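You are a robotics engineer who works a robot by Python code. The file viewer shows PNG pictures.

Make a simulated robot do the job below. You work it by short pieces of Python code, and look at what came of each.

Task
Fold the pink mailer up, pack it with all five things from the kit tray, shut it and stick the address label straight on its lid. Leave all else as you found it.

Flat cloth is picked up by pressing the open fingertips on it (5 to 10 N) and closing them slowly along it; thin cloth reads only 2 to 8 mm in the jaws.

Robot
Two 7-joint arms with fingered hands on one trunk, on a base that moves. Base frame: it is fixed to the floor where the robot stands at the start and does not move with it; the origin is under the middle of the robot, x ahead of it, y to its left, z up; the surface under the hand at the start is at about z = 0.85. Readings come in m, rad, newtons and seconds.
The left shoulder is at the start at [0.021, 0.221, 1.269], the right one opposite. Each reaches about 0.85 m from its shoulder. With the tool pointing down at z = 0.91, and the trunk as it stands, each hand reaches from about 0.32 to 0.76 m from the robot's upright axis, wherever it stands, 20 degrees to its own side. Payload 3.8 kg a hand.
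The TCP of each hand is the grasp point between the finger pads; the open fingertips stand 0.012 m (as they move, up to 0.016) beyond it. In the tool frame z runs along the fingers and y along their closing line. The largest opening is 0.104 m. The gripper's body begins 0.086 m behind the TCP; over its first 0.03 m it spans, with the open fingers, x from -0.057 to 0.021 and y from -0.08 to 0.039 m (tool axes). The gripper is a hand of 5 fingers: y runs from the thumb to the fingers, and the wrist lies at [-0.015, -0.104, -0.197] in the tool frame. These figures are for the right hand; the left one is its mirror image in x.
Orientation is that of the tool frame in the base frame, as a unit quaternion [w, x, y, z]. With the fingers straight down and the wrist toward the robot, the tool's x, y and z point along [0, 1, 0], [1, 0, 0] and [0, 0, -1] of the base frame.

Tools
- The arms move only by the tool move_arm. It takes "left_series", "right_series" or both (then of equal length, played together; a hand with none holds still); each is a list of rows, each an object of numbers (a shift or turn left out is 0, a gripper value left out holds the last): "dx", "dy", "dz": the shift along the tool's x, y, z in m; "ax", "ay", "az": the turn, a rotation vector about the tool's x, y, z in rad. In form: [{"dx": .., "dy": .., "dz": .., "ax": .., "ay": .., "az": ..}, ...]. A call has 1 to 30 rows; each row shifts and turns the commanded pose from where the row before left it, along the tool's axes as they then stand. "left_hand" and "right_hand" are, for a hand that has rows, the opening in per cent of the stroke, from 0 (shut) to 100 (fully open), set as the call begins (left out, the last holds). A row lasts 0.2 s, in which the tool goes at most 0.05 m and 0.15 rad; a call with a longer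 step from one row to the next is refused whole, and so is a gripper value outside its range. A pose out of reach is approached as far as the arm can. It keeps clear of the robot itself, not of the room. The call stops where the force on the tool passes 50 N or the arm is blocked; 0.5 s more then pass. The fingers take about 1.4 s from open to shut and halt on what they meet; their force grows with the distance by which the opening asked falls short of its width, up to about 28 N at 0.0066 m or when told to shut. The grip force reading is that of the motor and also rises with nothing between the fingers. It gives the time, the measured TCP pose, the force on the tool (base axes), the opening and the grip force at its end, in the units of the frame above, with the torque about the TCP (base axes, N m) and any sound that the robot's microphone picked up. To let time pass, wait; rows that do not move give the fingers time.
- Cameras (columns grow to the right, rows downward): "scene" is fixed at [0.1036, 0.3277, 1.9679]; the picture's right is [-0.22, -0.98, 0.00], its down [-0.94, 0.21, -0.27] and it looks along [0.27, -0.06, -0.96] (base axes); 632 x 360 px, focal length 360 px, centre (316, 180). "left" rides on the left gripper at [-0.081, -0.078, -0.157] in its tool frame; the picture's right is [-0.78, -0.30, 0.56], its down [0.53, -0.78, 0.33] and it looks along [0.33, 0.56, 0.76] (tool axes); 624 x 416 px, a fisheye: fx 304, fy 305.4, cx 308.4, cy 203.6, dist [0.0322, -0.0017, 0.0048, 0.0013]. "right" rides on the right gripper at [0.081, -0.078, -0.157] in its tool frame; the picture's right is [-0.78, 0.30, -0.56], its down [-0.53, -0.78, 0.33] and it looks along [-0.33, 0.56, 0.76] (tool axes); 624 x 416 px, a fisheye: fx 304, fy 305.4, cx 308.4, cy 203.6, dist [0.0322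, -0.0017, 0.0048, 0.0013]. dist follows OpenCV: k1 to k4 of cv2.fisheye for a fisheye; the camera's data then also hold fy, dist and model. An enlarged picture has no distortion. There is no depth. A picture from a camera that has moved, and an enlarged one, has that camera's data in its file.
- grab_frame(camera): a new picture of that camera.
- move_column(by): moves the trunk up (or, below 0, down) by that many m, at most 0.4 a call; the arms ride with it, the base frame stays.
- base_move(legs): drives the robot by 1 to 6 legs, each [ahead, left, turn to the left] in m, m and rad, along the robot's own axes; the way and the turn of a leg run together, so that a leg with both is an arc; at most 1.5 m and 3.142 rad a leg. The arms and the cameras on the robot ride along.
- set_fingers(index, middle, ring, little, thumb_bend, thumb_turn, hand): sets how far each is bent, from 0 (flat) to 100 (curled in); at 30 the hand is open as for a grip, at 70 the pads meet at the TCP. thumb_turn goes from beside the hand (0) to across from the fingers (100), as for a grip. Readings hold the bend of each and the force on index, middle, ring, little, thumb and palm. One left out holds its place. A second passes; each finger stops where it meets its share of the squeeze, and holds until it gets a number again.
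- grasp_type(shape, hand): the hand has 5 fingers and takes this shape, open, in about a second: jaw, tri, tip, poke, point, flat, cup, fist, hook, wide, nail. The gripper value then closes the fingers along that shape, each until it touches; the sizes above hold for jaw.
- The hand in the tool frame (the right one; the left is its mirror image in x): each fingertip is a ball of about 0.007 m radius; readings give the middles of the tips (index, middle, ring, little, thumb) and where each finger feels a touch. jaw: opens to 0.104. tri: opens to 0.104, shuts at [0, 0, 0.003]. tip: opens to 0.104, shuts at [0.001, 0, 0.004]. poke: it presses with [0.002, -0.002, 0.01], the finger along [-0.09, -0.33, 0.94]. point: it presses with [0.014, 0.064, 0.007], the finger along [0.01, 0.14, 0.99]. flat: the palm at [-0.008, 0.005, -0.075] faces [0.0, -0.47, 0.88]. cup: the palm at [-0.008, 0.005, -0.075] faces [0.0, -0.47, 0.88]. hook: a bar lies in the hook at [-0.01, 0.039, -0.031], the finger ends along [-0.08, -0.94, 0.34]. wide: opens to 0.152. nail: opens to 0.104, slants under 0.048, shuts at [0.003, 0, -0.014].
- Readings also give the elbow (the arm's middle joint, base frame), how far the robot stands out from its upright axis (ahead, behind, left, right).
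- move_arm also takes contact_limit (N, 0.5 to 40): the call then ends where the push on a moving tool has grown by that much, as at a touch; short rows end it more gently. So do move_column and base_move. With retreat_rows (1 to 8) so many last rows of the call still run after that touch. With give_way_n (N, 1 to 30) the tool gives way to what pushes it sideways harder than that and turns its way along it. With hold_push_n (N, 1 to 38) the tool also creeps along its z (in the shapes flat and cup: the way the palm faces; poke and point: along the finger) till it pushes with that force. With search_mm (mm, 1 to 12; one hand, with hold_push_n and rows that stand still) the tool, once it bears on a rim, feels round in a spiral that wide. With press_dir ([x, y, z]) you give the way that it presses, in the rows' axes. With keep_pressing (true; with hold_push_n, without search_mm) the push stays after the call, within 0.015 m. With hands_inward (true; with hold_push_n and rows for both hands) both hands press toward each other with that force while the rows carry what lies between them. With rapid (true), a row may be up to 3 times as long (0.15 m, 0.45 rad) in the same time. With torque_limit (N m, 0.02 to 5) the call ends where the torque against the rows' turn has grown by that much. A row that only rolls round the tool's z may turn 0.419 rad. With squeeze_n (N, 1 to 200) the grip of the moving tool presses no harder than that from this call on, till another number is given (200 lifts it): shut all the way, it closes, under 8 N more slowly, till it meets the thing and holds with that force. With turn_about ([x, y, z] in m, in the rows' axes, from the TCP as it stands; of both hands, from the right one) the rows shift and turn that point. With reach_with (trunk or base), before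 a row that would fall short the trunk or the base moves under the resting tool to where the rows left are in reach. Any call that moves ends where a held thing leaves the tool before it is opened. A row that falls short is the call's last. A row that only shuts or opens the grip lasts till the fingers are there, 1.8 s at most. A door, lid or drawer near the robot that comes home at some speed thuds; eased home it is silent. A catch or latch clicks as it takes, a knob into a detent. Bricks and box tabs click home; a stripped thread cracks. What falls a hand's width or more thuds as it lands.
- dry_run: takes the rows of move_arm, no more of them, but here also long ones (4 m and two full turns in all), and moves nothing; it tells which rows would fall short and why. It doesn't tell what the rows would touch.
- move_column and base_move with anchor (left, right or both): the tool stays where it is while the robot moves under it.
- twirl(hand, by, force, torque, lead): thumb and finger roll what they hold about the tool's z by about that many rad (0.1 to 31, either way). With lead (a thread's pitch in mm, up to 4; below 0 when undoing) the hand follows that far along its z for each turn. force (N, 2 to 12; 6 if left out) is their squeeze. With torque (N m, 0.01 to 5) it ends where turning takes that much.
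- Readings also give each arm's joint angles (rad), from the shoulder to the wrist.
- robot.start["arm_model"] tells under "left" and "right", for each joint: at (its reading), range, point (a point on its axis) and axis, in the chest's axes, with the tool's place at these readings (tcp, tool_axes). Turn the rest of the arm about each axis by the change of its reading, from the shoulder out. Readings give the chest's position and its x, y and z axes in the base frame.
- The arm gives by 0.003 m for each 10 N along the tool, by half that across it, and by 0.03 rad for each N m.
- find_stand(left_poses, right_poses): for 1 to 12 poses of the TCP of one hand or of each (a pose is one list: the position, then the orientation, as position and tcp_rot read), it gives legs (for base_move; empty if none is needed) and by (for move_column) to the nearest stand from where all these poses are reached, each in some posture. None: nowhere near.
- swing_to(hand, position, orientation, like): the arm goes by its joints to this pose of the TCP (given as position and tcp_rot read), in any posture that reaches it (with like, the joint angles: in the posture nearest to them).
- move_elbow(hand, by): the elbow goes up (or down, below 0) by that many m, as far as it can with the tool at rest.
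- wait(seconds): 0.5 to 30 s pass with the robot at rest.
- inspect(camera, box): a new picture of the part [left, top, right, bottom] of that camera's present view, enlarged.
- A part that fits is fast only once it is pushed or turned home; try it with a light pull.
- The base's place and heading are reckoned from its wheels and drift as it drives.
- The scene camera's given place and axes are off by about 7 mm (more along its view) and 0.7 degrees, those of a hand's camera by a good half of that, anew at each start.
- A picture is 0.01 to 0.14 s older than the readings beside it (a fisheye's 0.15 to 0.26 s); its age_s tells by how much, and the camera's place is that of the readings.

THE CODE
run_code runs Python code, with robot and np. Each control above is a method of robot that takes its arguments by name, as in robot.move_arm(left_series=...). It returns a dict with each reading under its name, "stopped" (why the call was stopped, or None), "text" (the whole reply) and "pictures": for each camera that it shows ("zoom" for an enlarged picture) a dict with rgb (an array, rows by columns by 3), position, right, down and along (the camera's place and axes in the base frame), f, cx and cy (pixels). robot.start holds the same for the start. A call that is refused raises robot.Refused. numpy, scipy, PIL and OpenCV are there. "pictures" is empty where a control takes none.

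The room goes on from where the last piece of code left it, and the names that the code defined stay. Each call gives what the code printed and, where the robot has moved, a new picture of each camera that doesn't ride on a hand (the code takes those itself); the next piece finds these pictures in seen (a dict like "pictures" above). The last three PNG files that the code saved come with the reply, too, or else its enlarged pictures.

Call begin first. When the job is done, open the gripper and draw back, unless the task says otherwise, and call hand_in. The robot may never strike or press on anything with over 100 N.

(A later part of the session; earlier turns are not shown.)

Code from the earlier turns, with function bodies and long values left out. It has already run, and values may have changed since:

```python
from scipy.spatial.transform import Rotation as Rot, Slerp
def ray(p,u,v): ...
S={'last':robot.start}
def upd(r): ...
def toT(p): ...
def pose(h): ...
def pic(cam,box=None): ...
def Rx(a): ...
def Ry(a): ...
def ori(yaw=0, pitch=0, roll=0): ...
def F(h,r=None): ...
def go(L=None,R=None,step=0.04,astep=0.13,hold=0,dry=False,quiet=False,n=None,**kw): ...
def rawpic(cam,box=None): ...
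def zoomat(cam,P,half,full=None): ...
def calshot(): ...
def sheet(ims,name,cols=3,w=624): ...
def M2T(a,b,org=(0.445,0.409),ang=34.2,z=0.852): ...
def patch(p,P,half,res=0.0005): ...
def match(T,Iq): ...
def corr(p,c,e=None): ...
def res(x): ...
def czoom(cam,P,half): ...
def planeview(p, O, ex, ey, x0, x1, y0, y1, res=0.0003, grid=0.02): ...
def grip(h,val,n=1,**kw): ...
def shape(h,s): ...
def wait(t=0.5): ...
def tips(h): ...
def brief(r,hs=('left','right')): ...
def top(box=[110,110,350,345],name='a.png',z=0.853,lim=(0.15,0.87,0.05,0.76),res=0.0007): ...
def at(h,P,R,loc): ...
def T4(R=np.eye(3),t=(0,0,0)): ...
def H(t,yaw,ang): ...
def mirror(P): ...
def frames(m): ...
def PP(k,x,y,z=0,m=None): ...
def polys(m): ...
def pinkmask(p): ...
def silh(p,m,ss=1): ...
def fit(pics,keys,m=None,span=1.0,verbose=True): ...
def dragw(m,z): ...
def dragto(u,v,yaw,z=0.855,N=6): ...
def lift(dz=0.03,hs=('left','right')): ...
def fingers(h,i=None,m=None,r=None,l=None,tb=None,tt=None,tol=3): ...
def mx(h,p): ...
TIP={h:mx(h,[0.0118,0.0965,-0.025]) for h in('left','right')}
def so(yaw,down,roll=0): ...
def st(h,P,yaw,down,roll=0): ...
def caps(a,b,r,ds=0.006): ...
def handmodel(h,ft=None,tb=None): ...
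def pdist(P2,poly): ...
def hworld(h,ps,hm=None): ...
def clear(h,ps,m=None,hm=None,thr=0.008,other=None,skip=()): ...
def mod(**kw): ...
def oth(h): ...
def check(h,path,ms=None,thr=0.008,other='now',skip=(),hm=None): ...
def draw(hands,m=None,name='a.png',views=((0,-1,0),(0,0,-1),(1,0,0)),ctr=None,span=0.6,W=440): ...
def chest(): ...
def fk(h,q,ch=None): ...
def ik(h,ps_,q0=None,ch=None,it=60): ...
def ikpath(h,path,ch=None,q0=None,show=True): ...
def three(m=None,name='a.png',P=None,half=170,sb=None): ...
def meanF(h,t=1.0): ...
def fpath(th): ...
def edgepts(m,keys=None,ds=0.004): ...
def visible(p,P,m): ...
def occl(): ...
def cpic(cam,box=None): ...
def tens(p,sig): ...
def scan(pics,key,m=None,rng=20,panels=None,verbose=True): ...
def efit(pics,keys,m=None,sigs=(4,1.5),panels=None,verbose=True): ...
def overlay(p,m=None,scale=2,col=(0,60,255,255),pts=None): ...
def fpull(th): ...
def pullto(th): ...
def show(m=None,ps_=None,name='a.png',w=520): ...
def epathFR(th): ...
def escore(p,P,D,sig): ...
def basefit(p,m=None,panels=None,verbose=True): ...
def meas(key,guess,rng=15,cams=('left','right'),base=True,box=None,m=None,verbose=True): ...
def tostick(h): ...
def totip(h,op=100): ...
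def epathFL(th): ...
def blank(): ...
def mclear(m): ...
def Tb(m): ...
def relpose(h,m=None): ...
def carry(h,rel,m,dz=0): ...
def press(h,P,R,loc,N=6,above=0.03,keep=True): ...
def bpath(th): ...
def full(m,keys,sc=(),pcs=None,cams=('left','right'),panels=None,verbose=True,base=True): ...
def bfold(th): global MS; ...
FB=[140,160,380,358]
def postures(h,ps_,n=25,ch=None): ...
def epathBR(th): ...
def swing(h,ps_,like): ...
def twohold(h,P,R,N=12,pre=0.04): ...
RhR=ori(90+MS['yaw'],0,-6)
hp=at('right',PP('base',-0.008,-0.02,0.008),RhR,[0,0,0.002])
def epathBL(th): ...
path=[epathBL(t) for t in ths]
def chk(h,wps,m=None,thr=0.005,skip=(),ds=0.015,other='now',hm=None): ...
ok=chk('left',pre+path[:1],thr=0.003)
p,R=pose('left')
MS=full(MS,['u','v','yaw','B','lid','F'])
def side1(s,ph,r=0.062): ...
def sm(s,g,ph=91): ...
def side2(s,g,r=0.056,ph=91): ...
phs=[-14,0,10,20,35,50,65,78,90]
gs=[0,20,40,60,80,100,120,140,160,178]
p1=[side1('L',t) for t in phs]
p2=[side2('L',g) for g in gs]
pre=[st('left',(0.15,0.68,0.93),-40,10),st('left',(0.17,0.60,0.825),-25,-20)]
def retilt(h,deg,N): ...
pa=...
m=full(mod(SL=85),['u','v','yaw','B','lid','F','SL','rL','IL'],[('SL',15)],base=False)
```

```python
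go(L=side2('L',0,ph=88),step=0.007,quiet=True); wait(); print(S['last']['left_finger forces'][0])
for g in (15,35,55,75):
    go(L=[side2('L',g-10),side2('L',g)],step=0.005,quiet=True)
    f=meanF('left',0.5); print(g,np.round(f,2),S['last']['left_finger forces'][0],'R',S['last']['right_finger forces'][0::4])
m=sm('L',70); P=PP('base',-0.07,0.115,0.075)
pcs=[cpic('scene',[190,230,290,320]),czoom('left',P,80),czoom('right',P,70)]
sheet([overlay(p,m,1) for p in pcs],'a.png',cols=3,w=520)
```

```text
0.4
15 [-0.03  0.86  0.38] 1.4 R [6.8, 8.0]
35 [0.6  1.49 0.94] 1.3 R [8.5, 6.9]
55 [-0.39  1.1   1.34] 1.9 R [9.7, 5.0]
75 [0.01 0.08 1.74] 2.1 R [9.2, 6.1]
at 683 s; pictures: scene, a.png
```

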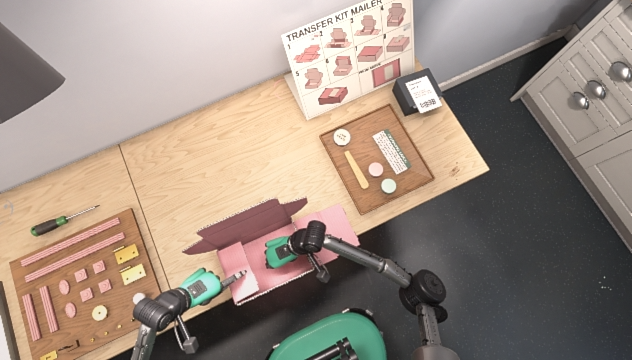

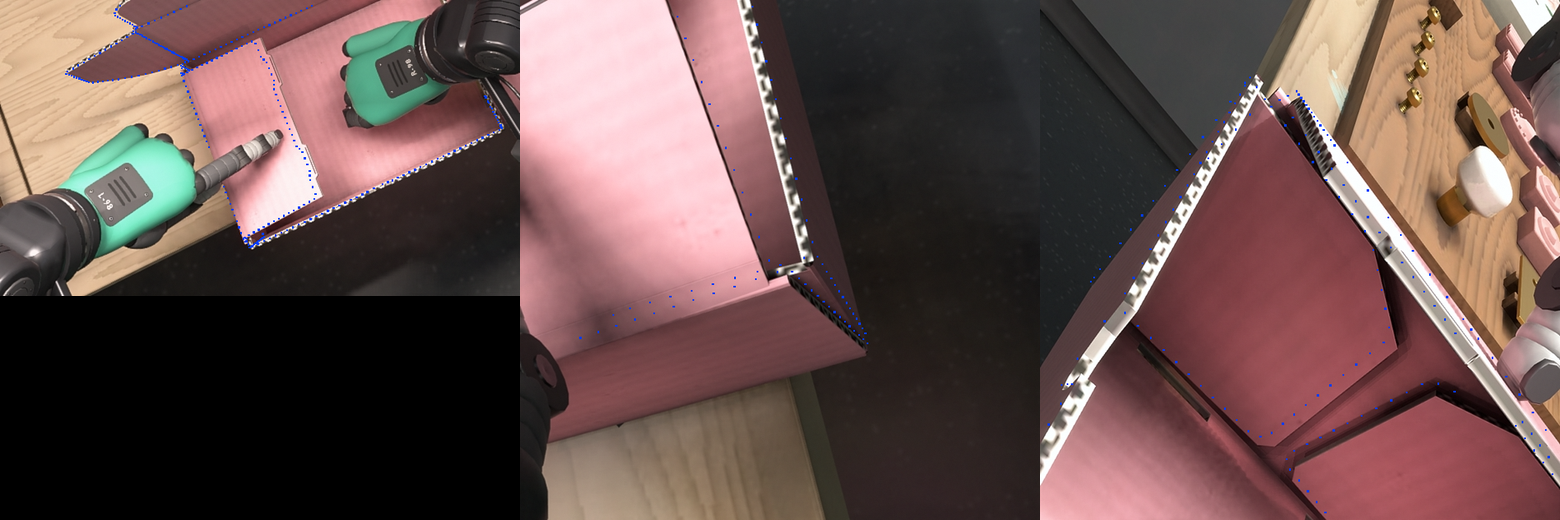

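```python
hm_open=handmodel('left',np.array(S['last']['left_fingertips'][:4]+[[-0.0,-0.078,-0.01]]))
check('left',[side2('L',g) for g in (75,100,120,140,160,178)],[sm('L',g) for g in (75,100,120,140,160,178)],skip=('I3',),hm=hm_open)
r=fingers('left',tb=10); print(r['left_fingertips'],r['left_bend'])
for g in (90,105,120):
    go(L=[side2('L',g-7),side2('L',g)],step=0.005,quiet=True)
    f=meanF('left',0.5); print(g,np.round(f,2),S['last']['left_finger forces'][0],'R',S['last']['right_finger forces'][0::4])
m=mod(SL=90,rL=90,IL=25)
pcs=[cpic('scene',[190,230,290,320]),czoom('left',P,80),czoom('right',P,70)]
sheet([overlay(p,m,1) for p in pcs],'a.png',cols=3,w=520)
```

```text
3 {'IL:I2': 8}
  4 {'SL:M1': 6, 'rL:M1': 6, 'IL:I2': 5}
  5 {'eFL:I2': 5, 'SL:M1': 8, 'rL:I1': 7, 'rL:M1': 8, 'IL:I1': 6, 'IL:I2': 2}
[[-0.013, 0.0957, -0.0243], [0.0099, -0.0067, -0.0567], [0.0253, -0.0102, -0.0618], [0.0361, -0.0095, -0.0674], [-0.0012, -0.0739, -0.0044]] [0.0, 100.0, 100.0, 100.0, 14.0, 95.0]
90 [ 0.59 -0.15  1.94] 1.8 R [6.7, 8.6]
105 [ 1.01 -0.39  1.38] 1.2 R [9.1, 5.8]
120 [ 0.38 -0.79  2.08] 1.3 R [5.3, 10.1]
at 692 s; pictures: scene, a.png
```

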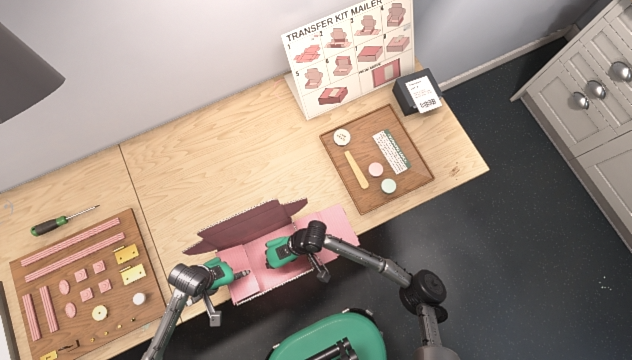

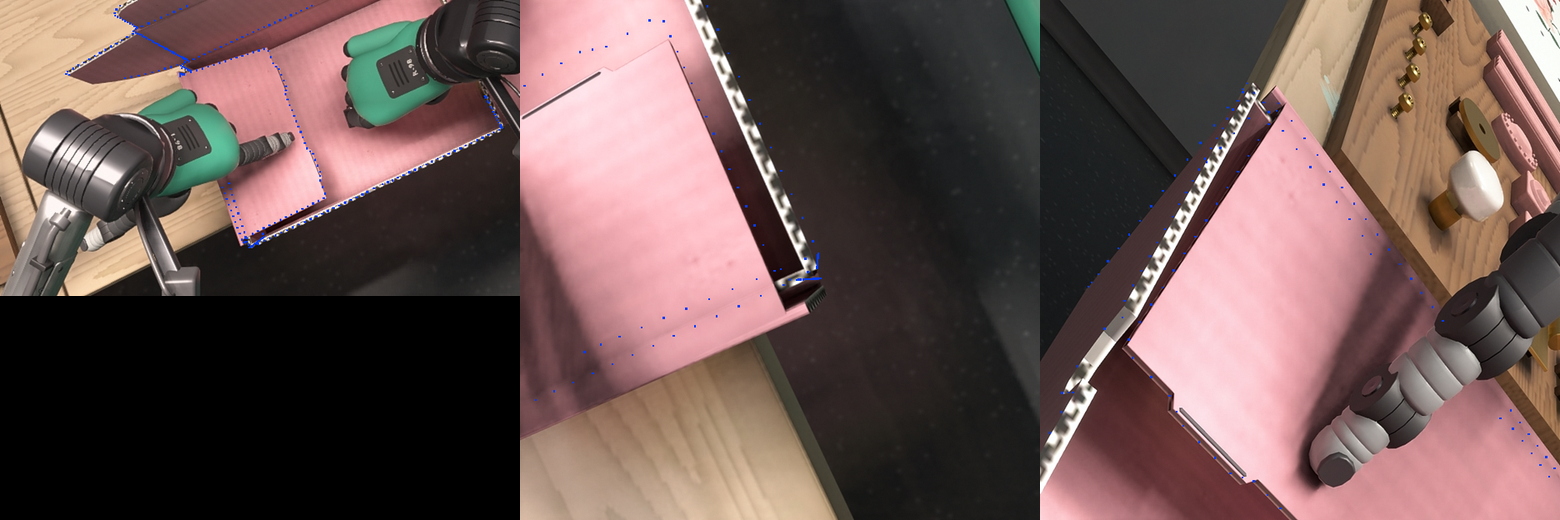

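```python
def side2(s,g,r=0.056,ph=91):
    sg=1 if s=='L' else -1; h='left' if s=='L' else 'right'
    return st(h,PP('I'+s,r,sg*0.008,-0.0085,sm(s,g,ph)),MS['yaw']-sg*np.interp(g,[0,60,120],[60,72,80]),np.interp(g,[0,45,90,135,180],[15,30,55,78,96]))
print(go(L=[side2('L',g) for g in (135,150,165,180)],dry=True,quiet=True))
for g in (132,144,156):
    r=go(L=[side2('L',g-6),side2('L',g)],step=0.004,quiet=True)
    f=meanF('left',0.5); print(g,np.round(f,2),S['last']['left_finger forces'][0],'R',S['last']['right_finger forces'][0::4],[l for l in r['text'].split('\n') if 'sound' in l or 'heard' in l])
    if np.linalg.norm(f)>7: break
m=mod(SL=90,rL=90,IL=g-95)
pcs=[cpic('scene',[190,230,290,320]),czoom('left',P,80),czoom('right',P,70)]
sheet([overlay(p,m,1) for p in pcs],'a.png',cols=3,w=520)
```

```text
every row is in reach
132 [-1.01 -1.93  1.34] 2.3 R [8.1, 6.3] []
144 [-1.34 -1.71  1.08] 2.0 R [8.7, 6.3] []
156 [-1.12 -1.41  1.13] 1.6 R [4.1, 11.6] []
at 696 s; pictures: scene, a.png
```

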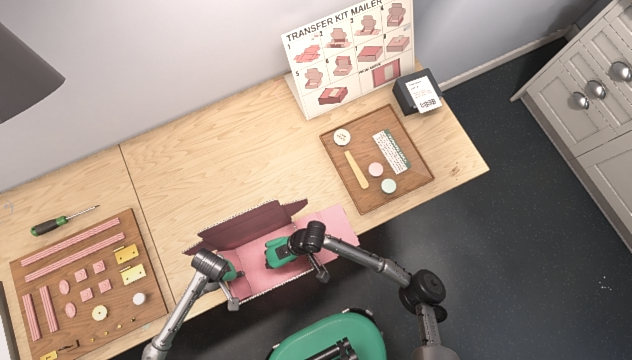

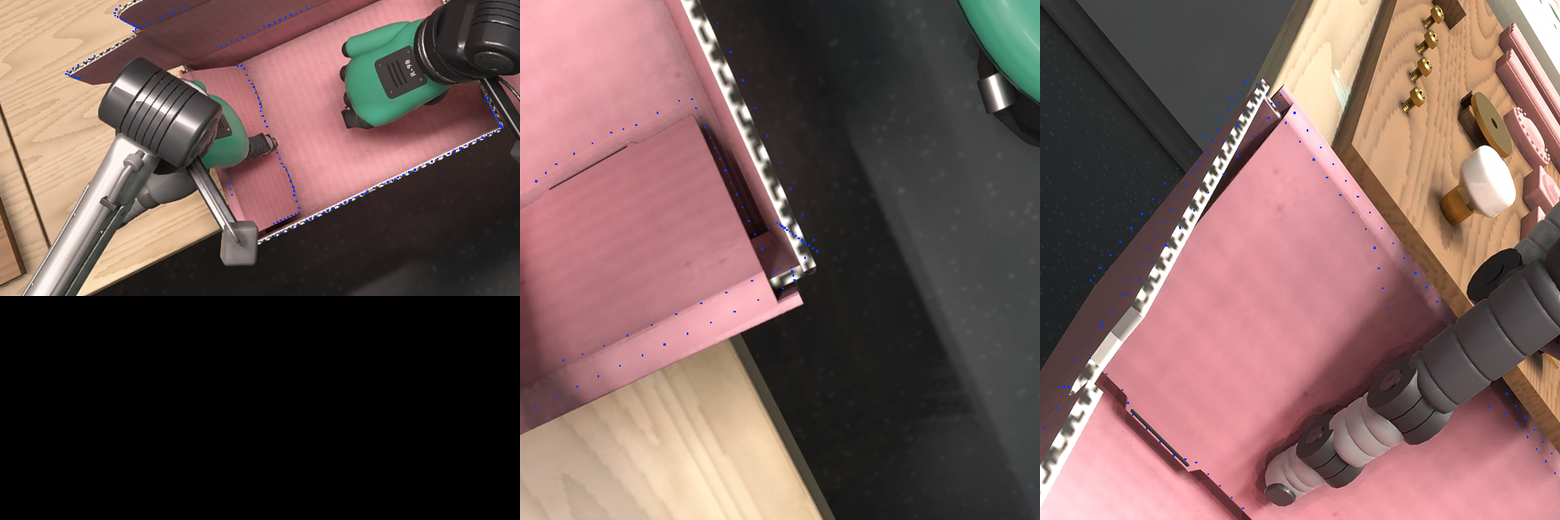

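```python
KEYS0=set(robot.start)
def snd(r): return {k:v for k,v in r.items() if k not in KEYS0 and not any(w in k for w in('joints allow','mean force','touch','still pressing','stopped'))}
for g in (165,172,178,184):
    r=go(L=side2('L',g),step=0.003,quiet=True); s1=snd(r)
    f=meanF('left',0.5); print(g,np.round(f,2),S['last']['left_finger forces'],'R',S['last']['right_finger forces'][0::4],s1,snd(S['last']),np.round(tips('left')[0],4))
    if np.linalg.norm(f)>8: break
m=mod(SL=90,rL=90,IL=88)
pcs=[cpic('scene',[190,230,290,320]),czoom('left',P,80),czoom('right',PP('base',-0.03,0.11,0.03),70)]
sheet([overlay(p,False,1) for p in pcs],'a.png',cols=3,w=520)
```

```text
165 [-0.29 -2.05 -0.06] [2.0, 0.0, 0.0, 0.0, 0.1, 0.0] R [6.6, 8.5] {} {} [0.2881 0.4836 0.8756]
172 [-0.46 -1.88  1.53] [1.7, 0.1, 0.0, 0.0, 0.1, 0.0] R [8.7, 6.6] {} {} [0.2863 0.4856 0.872 ]
178 [-1.89 -5.56  0.8 ] [6.6, 0.1, 0.0, 0.0, 0.0, 0.0] R [6.1, 8.1] {} {} [0.2854 0.4876 0.8735]
184 [-2.93 -6.35  3.62] [7.0, 0.1, 0.0, 0.0, 0.0, 0.0] R [6.0, 10.7] {} {} [0.2864 0.4911 0.8713]
at 702 s; pictures: scene, a.png
```

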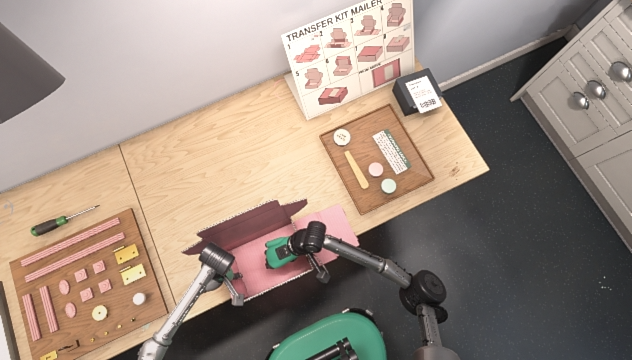

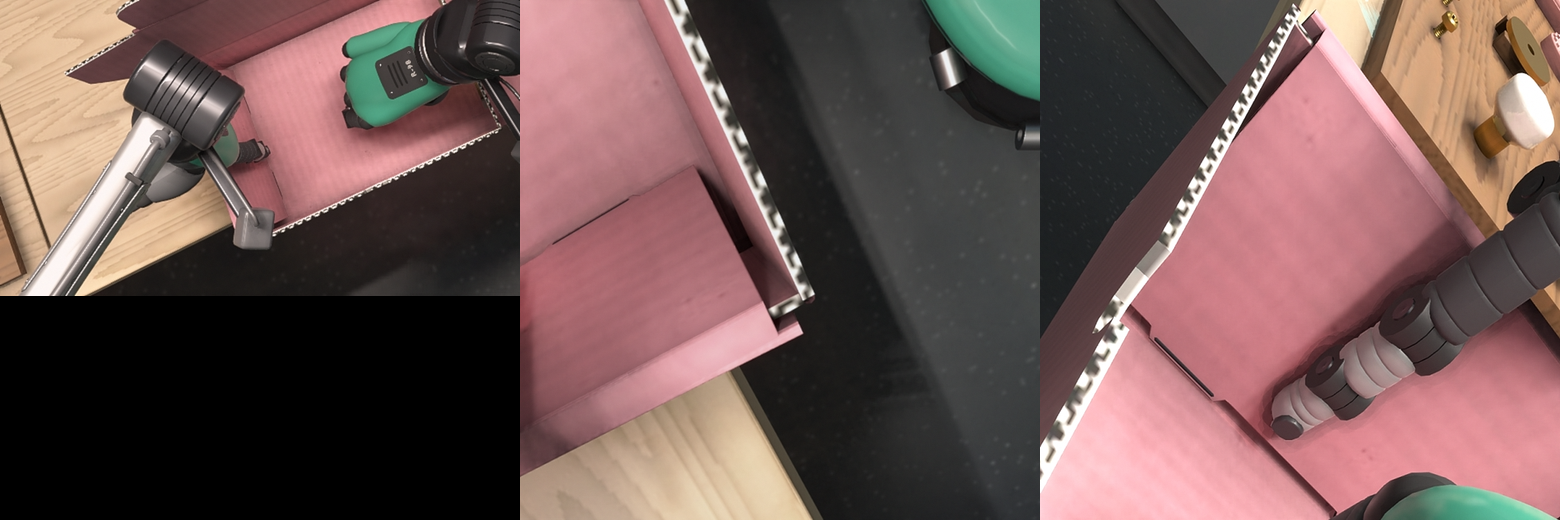

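```python
go(L=side2('L',174),step=0.003,quiet=True); wait()
print(S['last']['left_finger forces'],tips('left')[[0,4]])
for tb in (60,80,90,100):
    r=fingers('left',tb=tb,tol=2); r=wait(0.5)
    print(tb,r['left_bend'][4],r['left_finger forces'],np.round(tips('left')[[0,4]],4).tolist(),snd(r))
pcs=[cpic('scene',[190,230,290,320]),czoom('left',P,110),czoom('right',PP('base',-0.03,0.11,0.03),70)]
sheet([overlay(p,False,1) for p in pcs],'a.png',cols=3,w=520)
```

```text
[4.8, 0.1, 0.0, 0.1, 0.0, 0.1] [[0.2903 0.4878 0.869 ]
 [0.2792 0.6097 1.0009]]
60 59.0 [5.1, 0.0, 0.1, 0.0, 0.1, 0.0] [[0.2887, 0.4904, 0.8709], [0.2845, 0.5865, 0.9528]] {}
80 85.0 [4.9, 0.0, 0.1, 0.0, 0.0, 0.0] [[0.2905, 0.4896, 0.87], [0.2855, 0.5625, 0.9326]] {}
90 93.0 [3.6, 0.0, 0.0, 0.1, 0.0, 0.0] [[0.2907, 0.4896, 0.8695], [0.2845, 0.549, 0.9255]] {}
100 100.0 [5.2, 0.0, 0.0, 0.1, 1.4, 0.0] [[0.2911, 0.4889, 0.8682], [0.2834, 0.5292, 0.9241]] {}
at 712 s; pictures: scene, a.png
```

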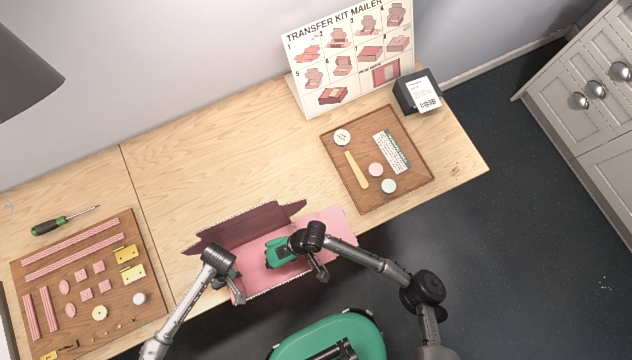

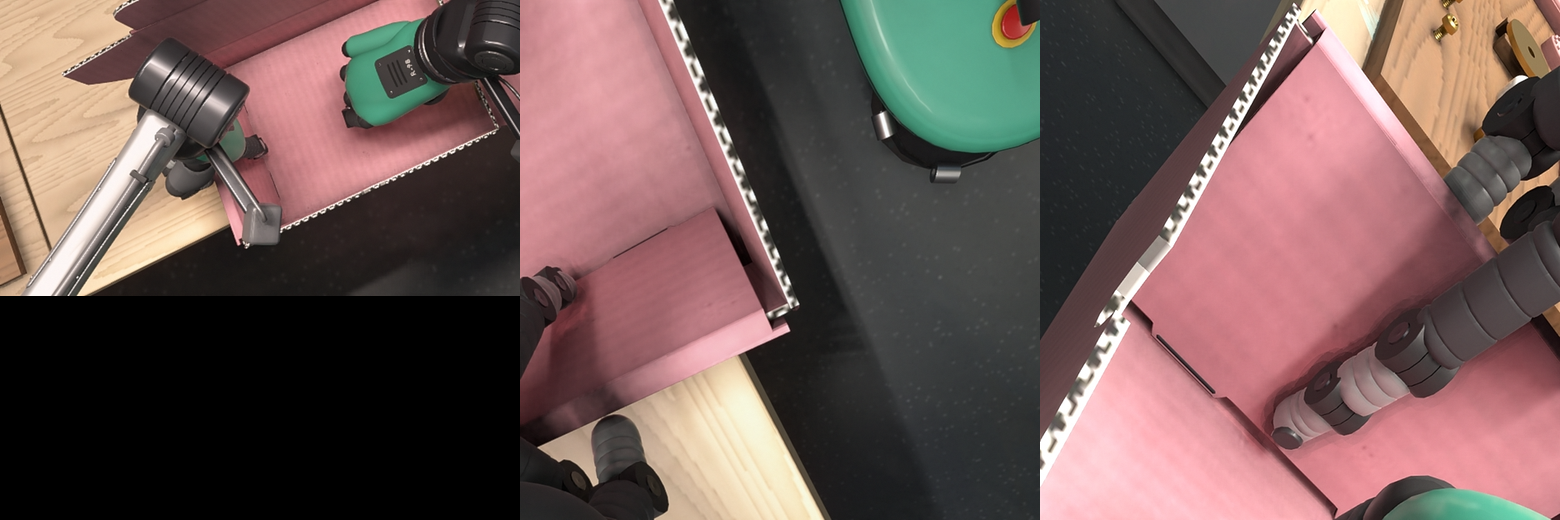

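```python
Pr=PP('base',-0.073,0.12,0.075); Pt=PP('base',-0.045,0.095,0.003)
pcs=[czoom('left',Pr,30),czoom('right',Pr,22),czoom('left',Pt,45),czoom('right',Pt,30)]
m=mod(SL=85,rL=100,IL=66,F=88)
sheet([overlay(p,m,1) for p in pcs],'a.png',cols=2,w=624); print([p['rgb'].shape for p in pcs])
def tri(*obs):
    A=np.zeros((3,3)); b=np.zeros(3); ds=[]
    for p,(u,v) in obs:
        d=ray(p,u,v); Pm=np.eye(3)-np.outer(d,d); A+=Pm; b+=Pm@p['position']; ds.append((Pm,p['position']))
    X=np.linalg.solve(A,b); return X,[round(float(np.linalg.norm(Pm@(X-o)))*1000,1) for Pm,o in ds]
def toM(X,m=None): return (np.linalg.inv(Tb(m or MS))@np.r_[X,1])[:3]
```

```text
[(624, 624, 3), (624, 624, 3), (624, 624, 3), (624, 624, 3)]
at 712 s; pictures: a.png
```

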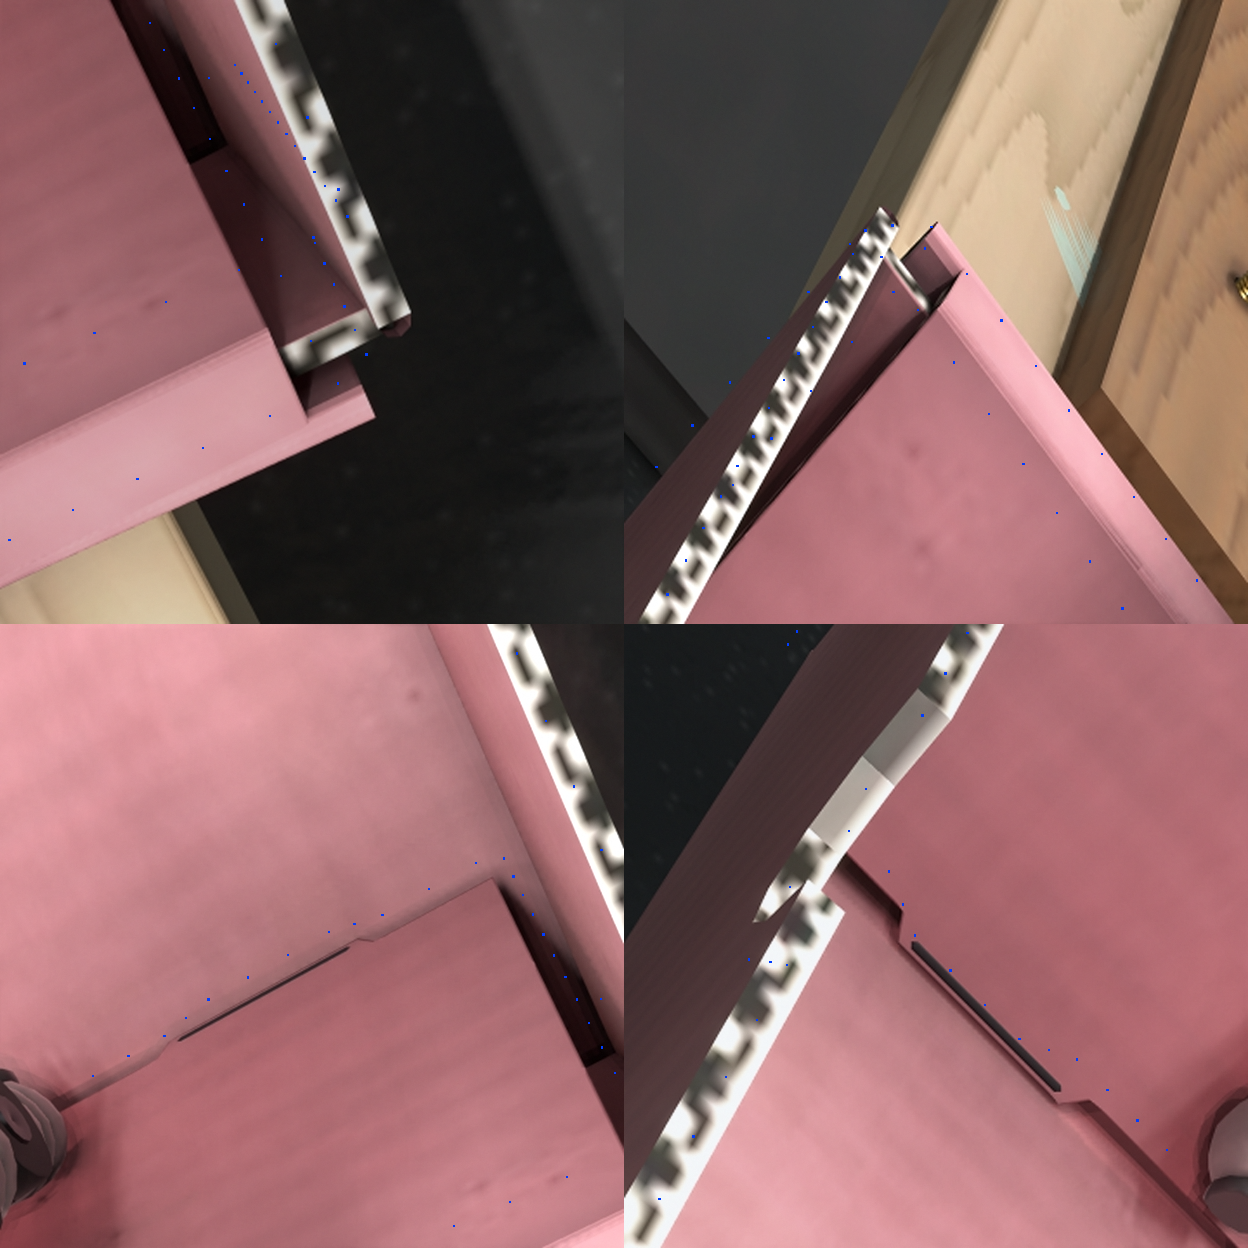

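```python
fingers('left',tb=20)
go(L=[side2('L',g) for g in (165,150,135)],step=0.004,quiet=True); wait(); print(S['last']['left_finger forces'])
pcs=[cpic('scene',[190,230,290,320]),czoom('left',P,110),czoom('right',PP('base',-0.03,0.11,0.03),70)]
sheet([overlay(p,False,1) for p in pcs],'a.png',cols=3,w=520)
```

```text
[0.8, 0.1, 0.1, 0.0, 0.0, 0.1]
at 720 s; pictures: scene, a.png
```

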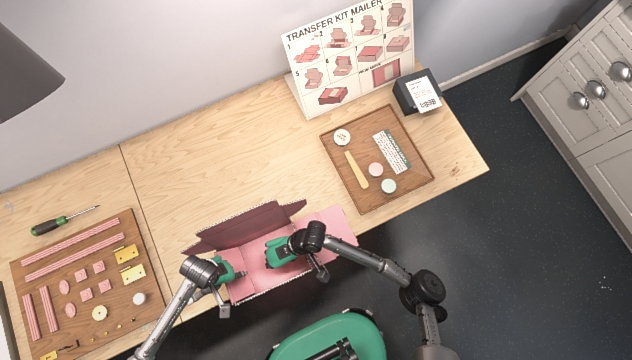

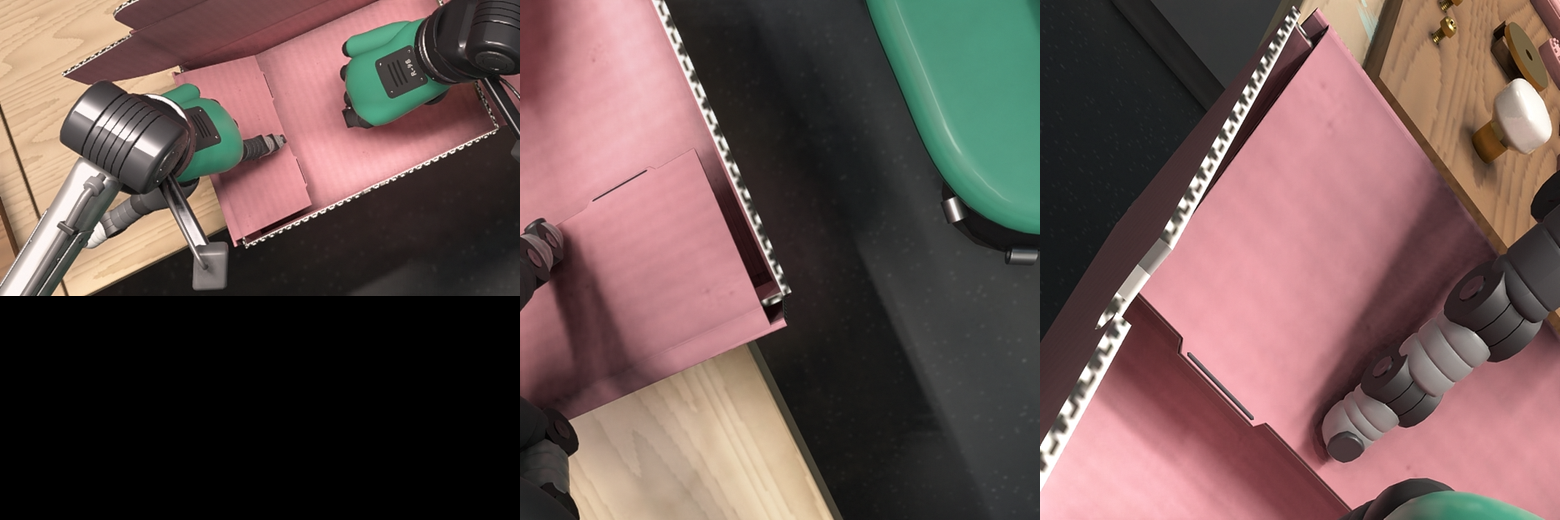

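```python
go(L=[side2('L',g) for g in (120,100,80,60)],step=0.006,quiet=True); wait(); print(S['last']['left_finger forces'])
go(L=[(pose('left')[0]+[0,0.01,0.05],None),((0.28,0.56,1.0),ori(-90,10))],step=0.025,quiet=True)
shape('left','jaw'); grip('left',100); r=wait(1.5); print(r['left_fingertips'])
pcs=[cpic('scene',[190,230,290,320]),czoom('left',P,110),czoom('right',PP('base',-0.03,0.11,0.05),80)]
best=None
for ph in (60,70,80):
    for g in (95,110,125):
        m=efit(pcs,['SL','rL','IL'],mod(SL=ph,rL=g*0.7,IL=g*0.3),panels=['SL','rL','IL'],verbose=False)
        Pp,D,K=edgepts(m,['SL','rL','IL']); s=sum(escore(p,Pp[v],D[v],1.5) for p in pcs for v in [visible(p,Pp,m)])
        if best is None or s>best[0]: best=(s,m)
m=best[1]; print(best[0],{k:round(m[k],1) for k in('SL','rL','IL')})
sheet([overlay(p,m,1) for p in pcs],'a.png',cols=3,w=520)
```

```text
[0.0, 0.0, 0.0, 0.0, 0.0, 0.1]
[[-0.0061, 0.0589, 0.0034], [0.0112, 0.0592, 0.004], [0.0278, 0.0605, -0.0002], [0.0431, 0.0573, -0.0188], [-0.0002, -0.0585, 0.002]]
83.05566399270661 {'SL': 81.6, 'rL': 117.1, 'IL': 3.3}
at 728 s; pictures: scene, a.png
```

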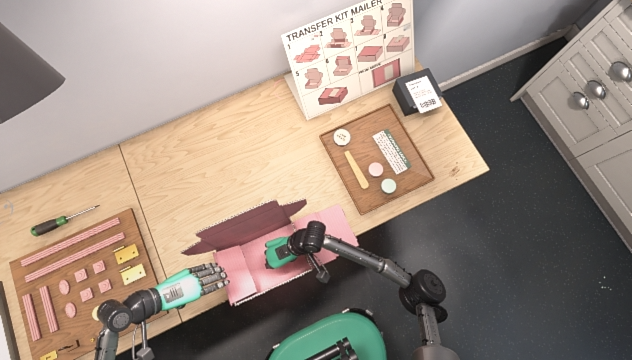

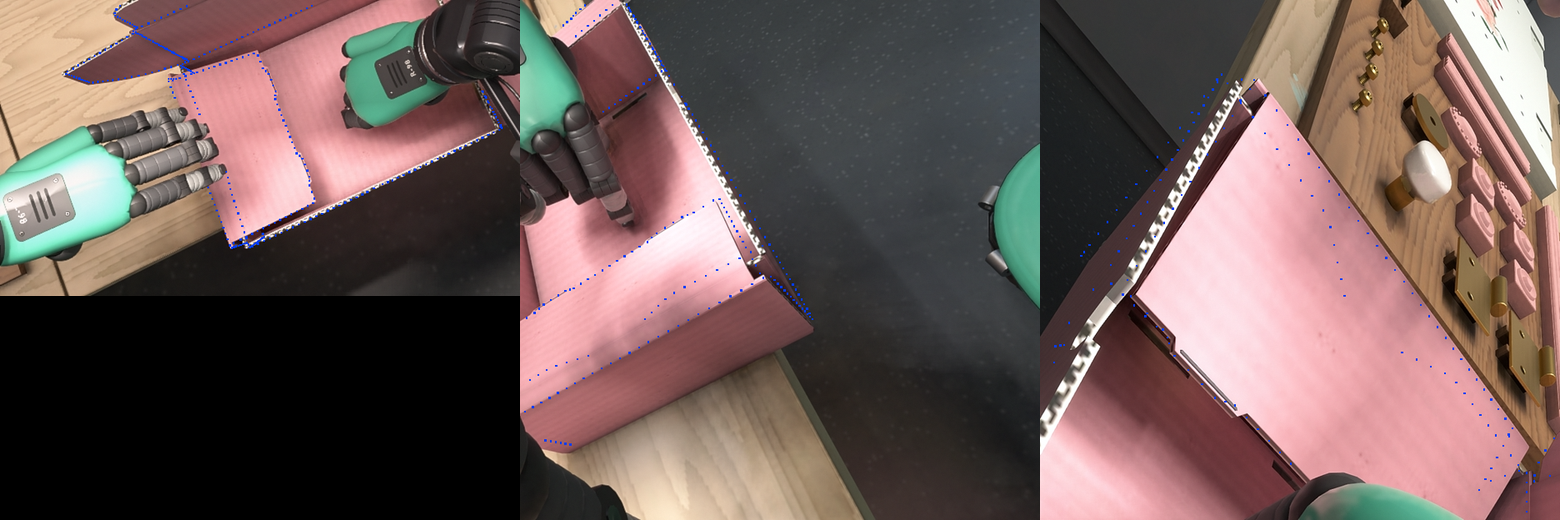

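```python
MS.update(SL=m['SL'],rL=100,IL=m['rL']+m['IL']-100,F=88)
def pinchpose(s,fb,fz,tb,tz,a=-0.011):
    sg=1 if s=='L' else -1
    pf=PP('base',a,sg*fb,fz); pt_=PP('base',a,sg*tb,tz); d=pf-pt_; L=np.linalg.norm(d)
    R=ori(MS['yaw']-sg*90,np.degrees(np.arcsin(d[2]/L)))
    return ((pf+pt_)/2-R[:,2]*0.0035,R), float(np.clip((L-0.0145)/0.104*100,0,100))
def jawtips(h,op):
    y=0.007+0.052*op/100
    return mx(h,[[0.006,y,0.004],[-0.011,y,0.004],[-0.0275,y+0.001,0.0],[-0.0425,y+0.002,-0.012-0.006*op/100],[0,-y-0.001,0.003]])
ST=[(0.062,0.095,0.143,0.095),(0.062,0.063,0.141,0.062),(0.062,0.050,0.138,0.054),(0.067,0.038,0.135,0.044),(0.076,0.028,0.132,0.036),(0.086,0.022,0.130,0.030),(0.092,0.020,0.128,0.027)]
for i,(q,psi) in enumerate(zip(ST,(20,20,32,45,58,70,78))):
    ps_,op=pinchpose('L',*q); mm=mod(SL=84,rL=100,IL=psi+180-184)
    print(i,round(op),clear('left',ps_,mm,handmodel('left',jawtips('left',op)),0.005,hworld('right',pose('right'))))
go(L=[pinchpose('L',*q)[0] for q in ST],dry=True); blank()
```

```text
0 64 {}
1 62 {'IL:R3': 5, 'IL:I3': 1, 'IL:M3': 1}
2 59 {'IL:I3': 1, 'IL:M3': 1}
3 52 {'SL:T3': 4, 'IL:I3': 3, 'IL:M3': 3}
4 40 {'SL:T2': 4, 'SL:T3': 1, 'rL:T2': 4, 'IL:I3': 4, 'IL:M3': 4}
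5 29 {'SL:T2': 3, 'SL:T3': 0, 'rL:T2': 3, 'IL:I3': 5, 'IL:M3': 5}
6 21 {'SL:T2': 1, 'SL:T1': 4, 'SL:T3': -2, 'rL:T2': 1, 'rL:T1': 4}
DRY every row is in reach
at 728 s; pictures: scene, a.png
```

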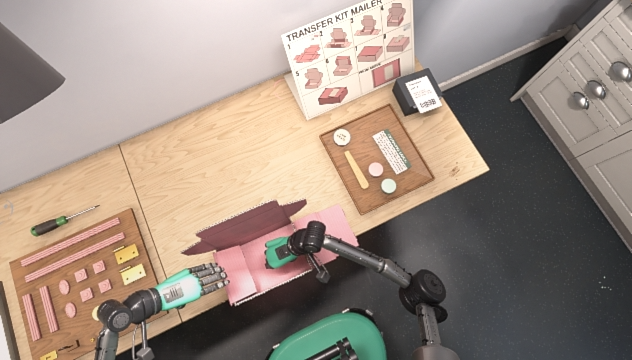

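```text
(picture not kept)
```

```python
ps_,op=pinchpose('L',*ST[0]); grip('left',op,squeeze_n=200); wait(0.5)
chk('left',[ps_]); go(L=ps_,step=0.02,quiet=True)
for q in ST[1:]:
    ps_,op=pinchpose('L',*q)
    r=go(L=ps_,step=0.004,quiet=True,left_hand=op,hold=1); r2=wait(0.5)
    print(round(op),r2['left_finger_gap'],r2['left_finger forces'],np.round(F('left'),1),[np.round(toM(t)[1:],3).tolist() for t in tips('left')[[1,4]]],snd(r),snd(r2))
pcs=[cpic('scene',[190,230,290,320]),czoom('left',P,110),czoom('right',PP('base',-0.03,0.11,0.03),70)]
sheet([overlay(p,False,1) for p in pcs],'a.png',cols=3,w=520)
```

```text
chk left clear
62 0.0653 [0.0, 0.0, 0.0, 0.0, 0.1, 0.0] [0.  0.1 0. ] [[0.062, 0.061], [0.142, 0.062]] {} {}
59 0.0625 [0.0, 1.3, 0.0, 0.0, 0.0, 0.0] [ 0.9 -0.   1.2] [[0.062, 0.05], [0.14, 0.054]] {} {}
52 0.0543 [0.0, 0.5, 0.0, 0.0, 0.0, 0.0] [ 0.2 -0.6  0.6] [[0.069, 0.037], [0.137, 0.043]] {} {}
40 0.0365 [0.0, 0.0, 0.5, 0.0, 2.2, 0.0] [-0.3  2.1  1.8] [[0.079, 0.03], [0.129, 0.038]] {} {}
29 0.0289 [0.2, 0.1, 0.3, 0.0, 1.2, 0.0] [ 0.4 -0.3  1.9] [[0.086, 0.022], [0.129, 0.031]] {} {}
21 0.0235 [0.0, 0.1, 0.0, 0.0, 2.8, 0.0] [-0.1  3.   1.2] [[0.095, 0.023], [0.129, 0.03]] {} {}
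at 742 s; pictures: scene, a.png
```

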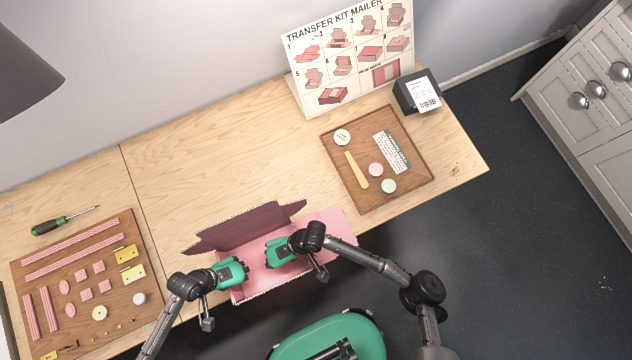

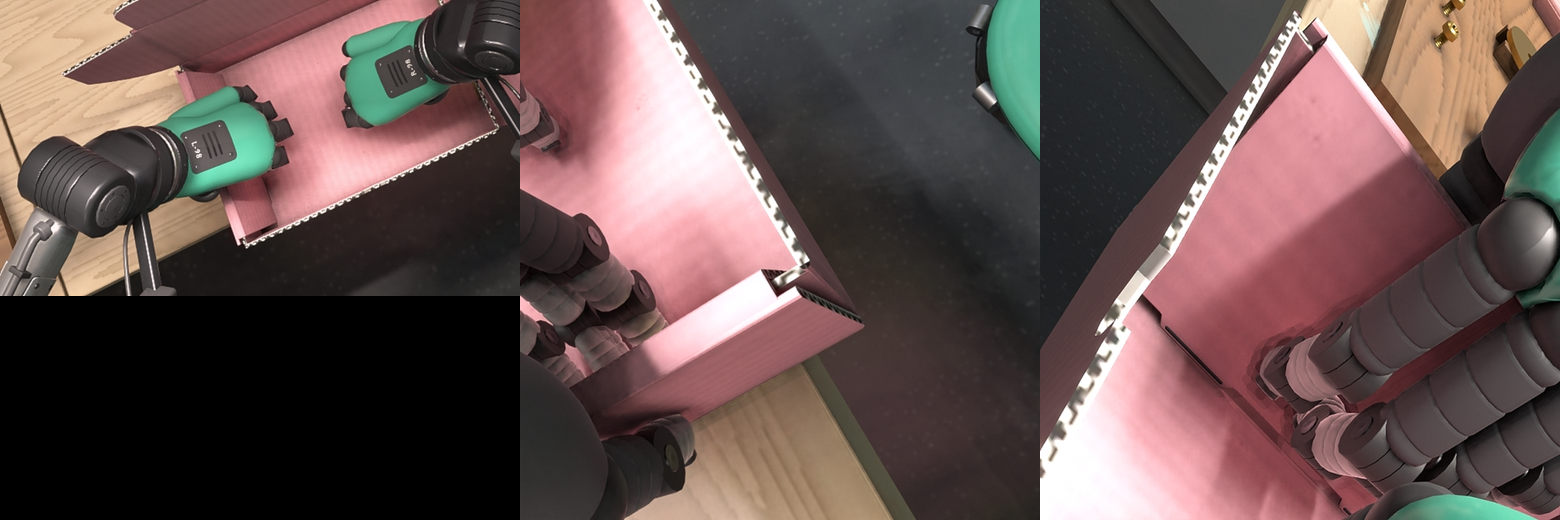

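```python
for q,opx in (((0.098,0.019,0.128,0.024),10),((0.103,0.019,0.127,0.022),0)):
    ps_,op=pinchpose('L',*q)
    r=go(L=ps_,step=0.002,quiet=True,left_hand=opx,hold=3); r2=wait(0.8)
    print(opx,r2['left_finger_gap'],r2['left_finger forces'],np.round(F('left'),1),[np.round(toM(t)[1:],3).tolist() for t in tips('left')[[1,4]]],snd(r),snd(r2))
    print(r['text'][-300:])
pcs=[cpic('scene',[190,230,290,320]),czoom('left',P,110),czoom('right',PP('base',-0.03,0.11,0.03),70)]
sheet([overlay(p,False,1) for p in pcs],'a.png',cols=3,w=520)
```

```text
10 0.0134 [0.3, 0.0, 0.1, 0.1, 6.6, 0.0] [0.5 5.4 4.9] [[0.101, 0.019], [0.126, 0.023]] {} {'heard': 'click, click'}
the tool's z of: [2.269, -3.491]
trunk travel left (down, up): [-0.224, 0.233]
robot x, y, heading: [-0.2936, 0.3423, 0.227]
stands out: [0.558, 0.347, 0.479, 0.43]
chest position: [-0.2872, 0.3488, 1.1502]
chest axes: [[0.9638, 0.2265, -0.1405], [-0.2289, 0.9735, -0.0007], [0.1366, 0.0328, 0.9901]]
0 0.0084 [11.3, 4.6, 3.0, 0.0, 24.3, 0.1] [-1.7  6.   2. ] [[0.105, 0.021], [0.123, 0.024]] {} {}
t the tool's z of: [2.269, -3.491]
trunk travel left (down, up): [-0.224, 0.233]
robot x, y, heading: [-0.2936, 0.3423, 0.227]
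stands out: [0.56, 0.347, 0.482, 0.431]
chest position: [-0.2856, 0.3489, 1.151]
chest axes: [[0.9638, 0.2267, -0.1406], [-0.229, 0.9734, -0.0001], [0.1369, 0.0323, 0.9901]]
at 747 s; pictures: scene, a.png
```

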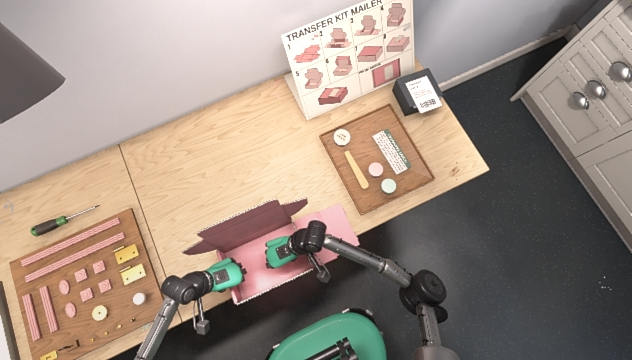

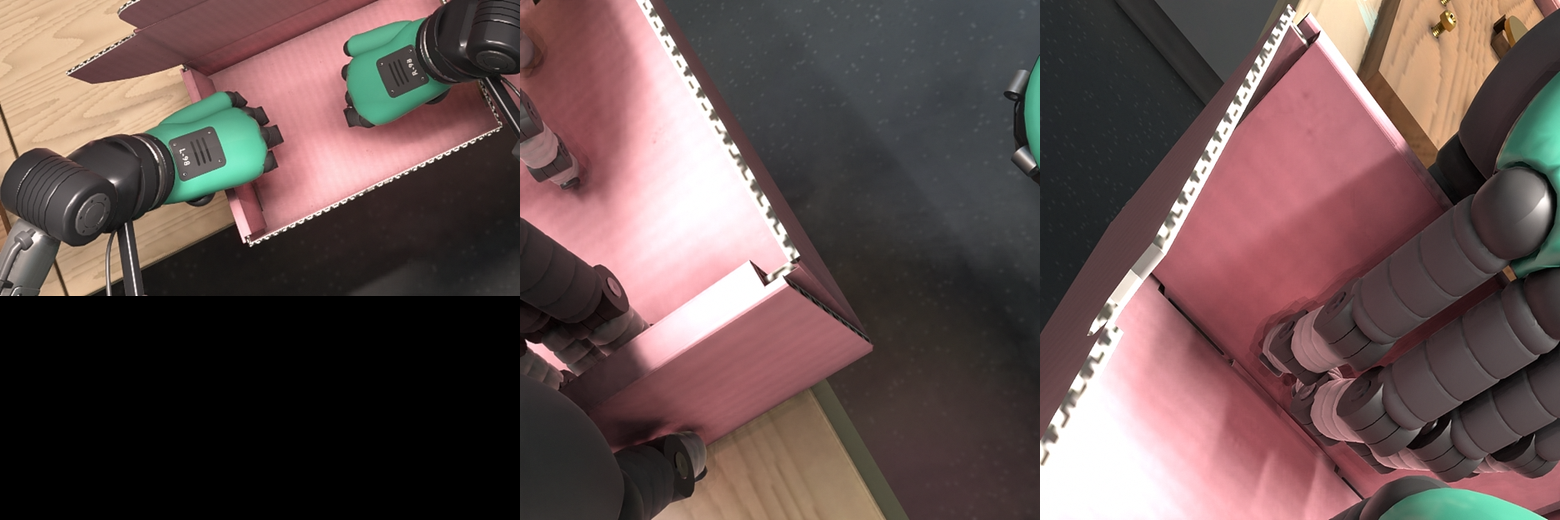

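```python
r=grip('left',35,n=3); wait(0.5)
p,R=pose('left'); go(L=(p+[0,0,0.10],None),step=0.015,quiet=True); wait()
MS.update(SL=90,rL=90,IL=90,F=89,B=89,eFL=90,eBL=90)
MS=full(MS,['u','v','yaw','B','lid','F','SL'],[('B',8)],panels=['SR','IR','F'])
pcs=[cpic('scene',[190,230,290,320]),czoom('left',P,110),czoom('right',PP('base',-0.0,0.11,0.03),90)]
sheet([overlay(p,MS,1) for p in pcs],'a.png',cols=3,w=520); print(snd(S['last']))
```

```text
efit {'u': 0.2939, 'v': 0.4006, 'yaw': -0.7, 'B': 85.8, 'lid': 1.0, 'F': 88.1, 'SL': 88.1} score 554/1532
{}
at 753 s; pictures: scene, a.png
```

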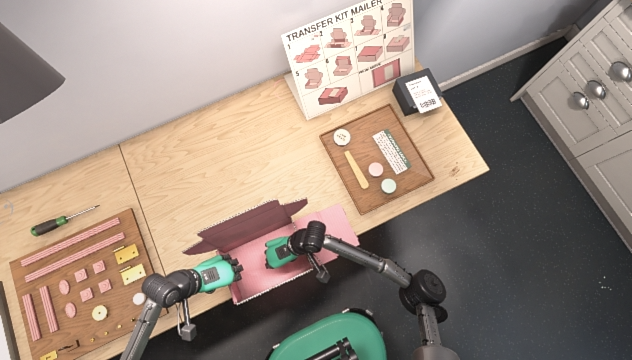

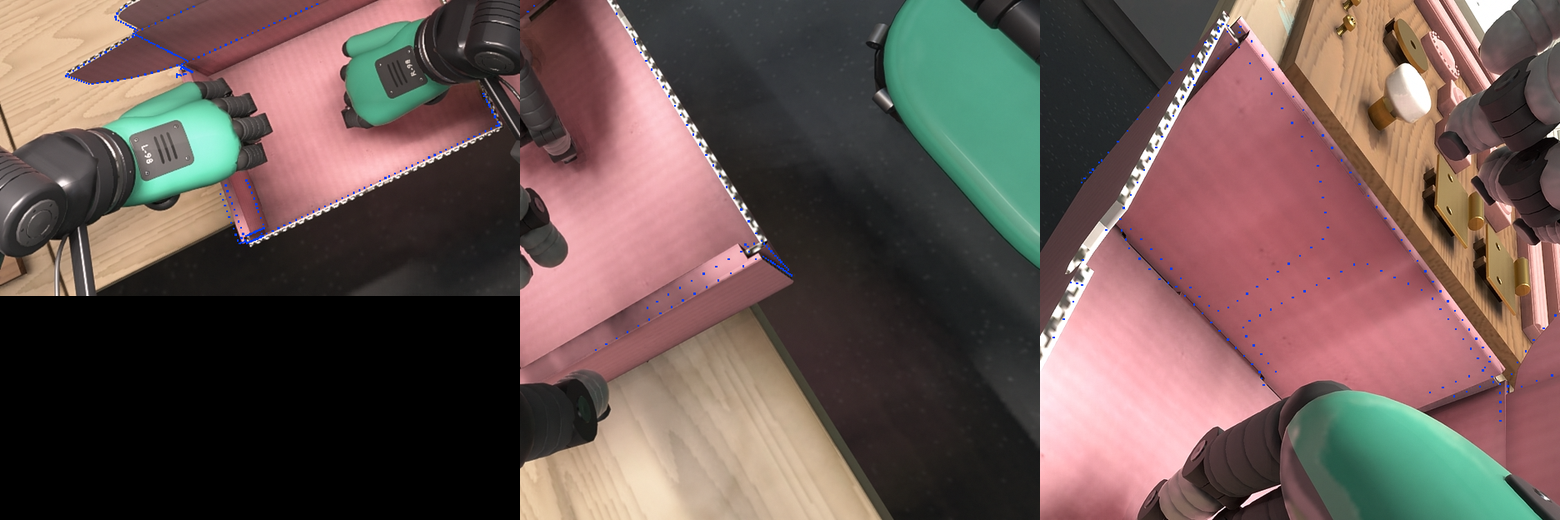

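```python
p,R=pose('right'); go(R=[(p+[0,0,0.04],None),(p+[-0.01,0.0,0.11],None),st('right',(0.27,0.17,1.0),55,50)],step=0.025,quiet=True)
tostick('right'); totip('left',58)
MS=full(MS,['u','v','yaw','B','lid','F','eFR','eBR'],panels=['SR','IR','F'])
RhL=ori(-90+MS['yaw'],-1.0,6)
hp=at('left',PP('base',-0.005,0.04,0.008),RhL,[0,0,0.003])
chk('left',[(hp[0]+[0,0,0.11],RhL),hp],skip=('base','table'))
p1=[side1('R',t) for t in phs]; p2=[side2('R',g) for g in gs[:8]]
pre=[st('right',(0.15,0.12,0.93),40,10),st('right',(0.17,0.20,0.825),25,-20)]
chk('right',pre+p1[:1])
check('right',p1+p2,[mod(SR=max(t,0)) for t in phs]+[sm('R',g) for g in gs],skip=('I3','I2'),thr=0.006,other=hworld('left',hp))
go(R=pre+p1,dry=True); print(p1[1][0]+p1[1][1]@TIP['right']); blank()
```

```text
right [0.012, 0.0965, -0.0251] [0.0102, 0.0361, -0.0343]
left [0.0002, 0.0369, 0.0042] [-0.0001, -0.0385, 0.0027]
efit {'u': 0.2943, 'v': 0.4001, 'yaw': -0.8, 'B': 86.2, 'lid': 0.4, 'F': 86.8, 'eFR': 91.9, 'eBR': 93.0} score 647/1695
chk left clear
chk right clear
  16 {'SR:T3': 6, 'rR:T3': 1, 'IR:T3': 1}
DRY every row is in reach
[0.2274 0.2207 0.8435]
at 767 s; pictures: scene, a.png
```

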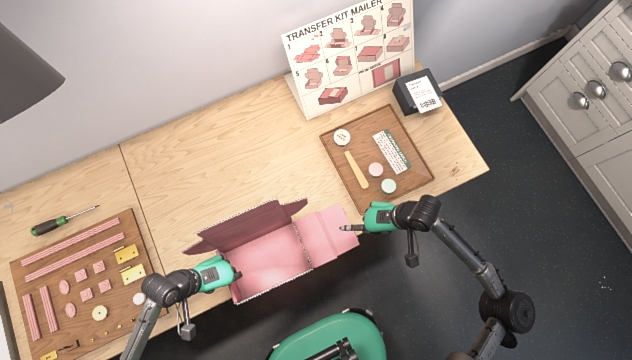

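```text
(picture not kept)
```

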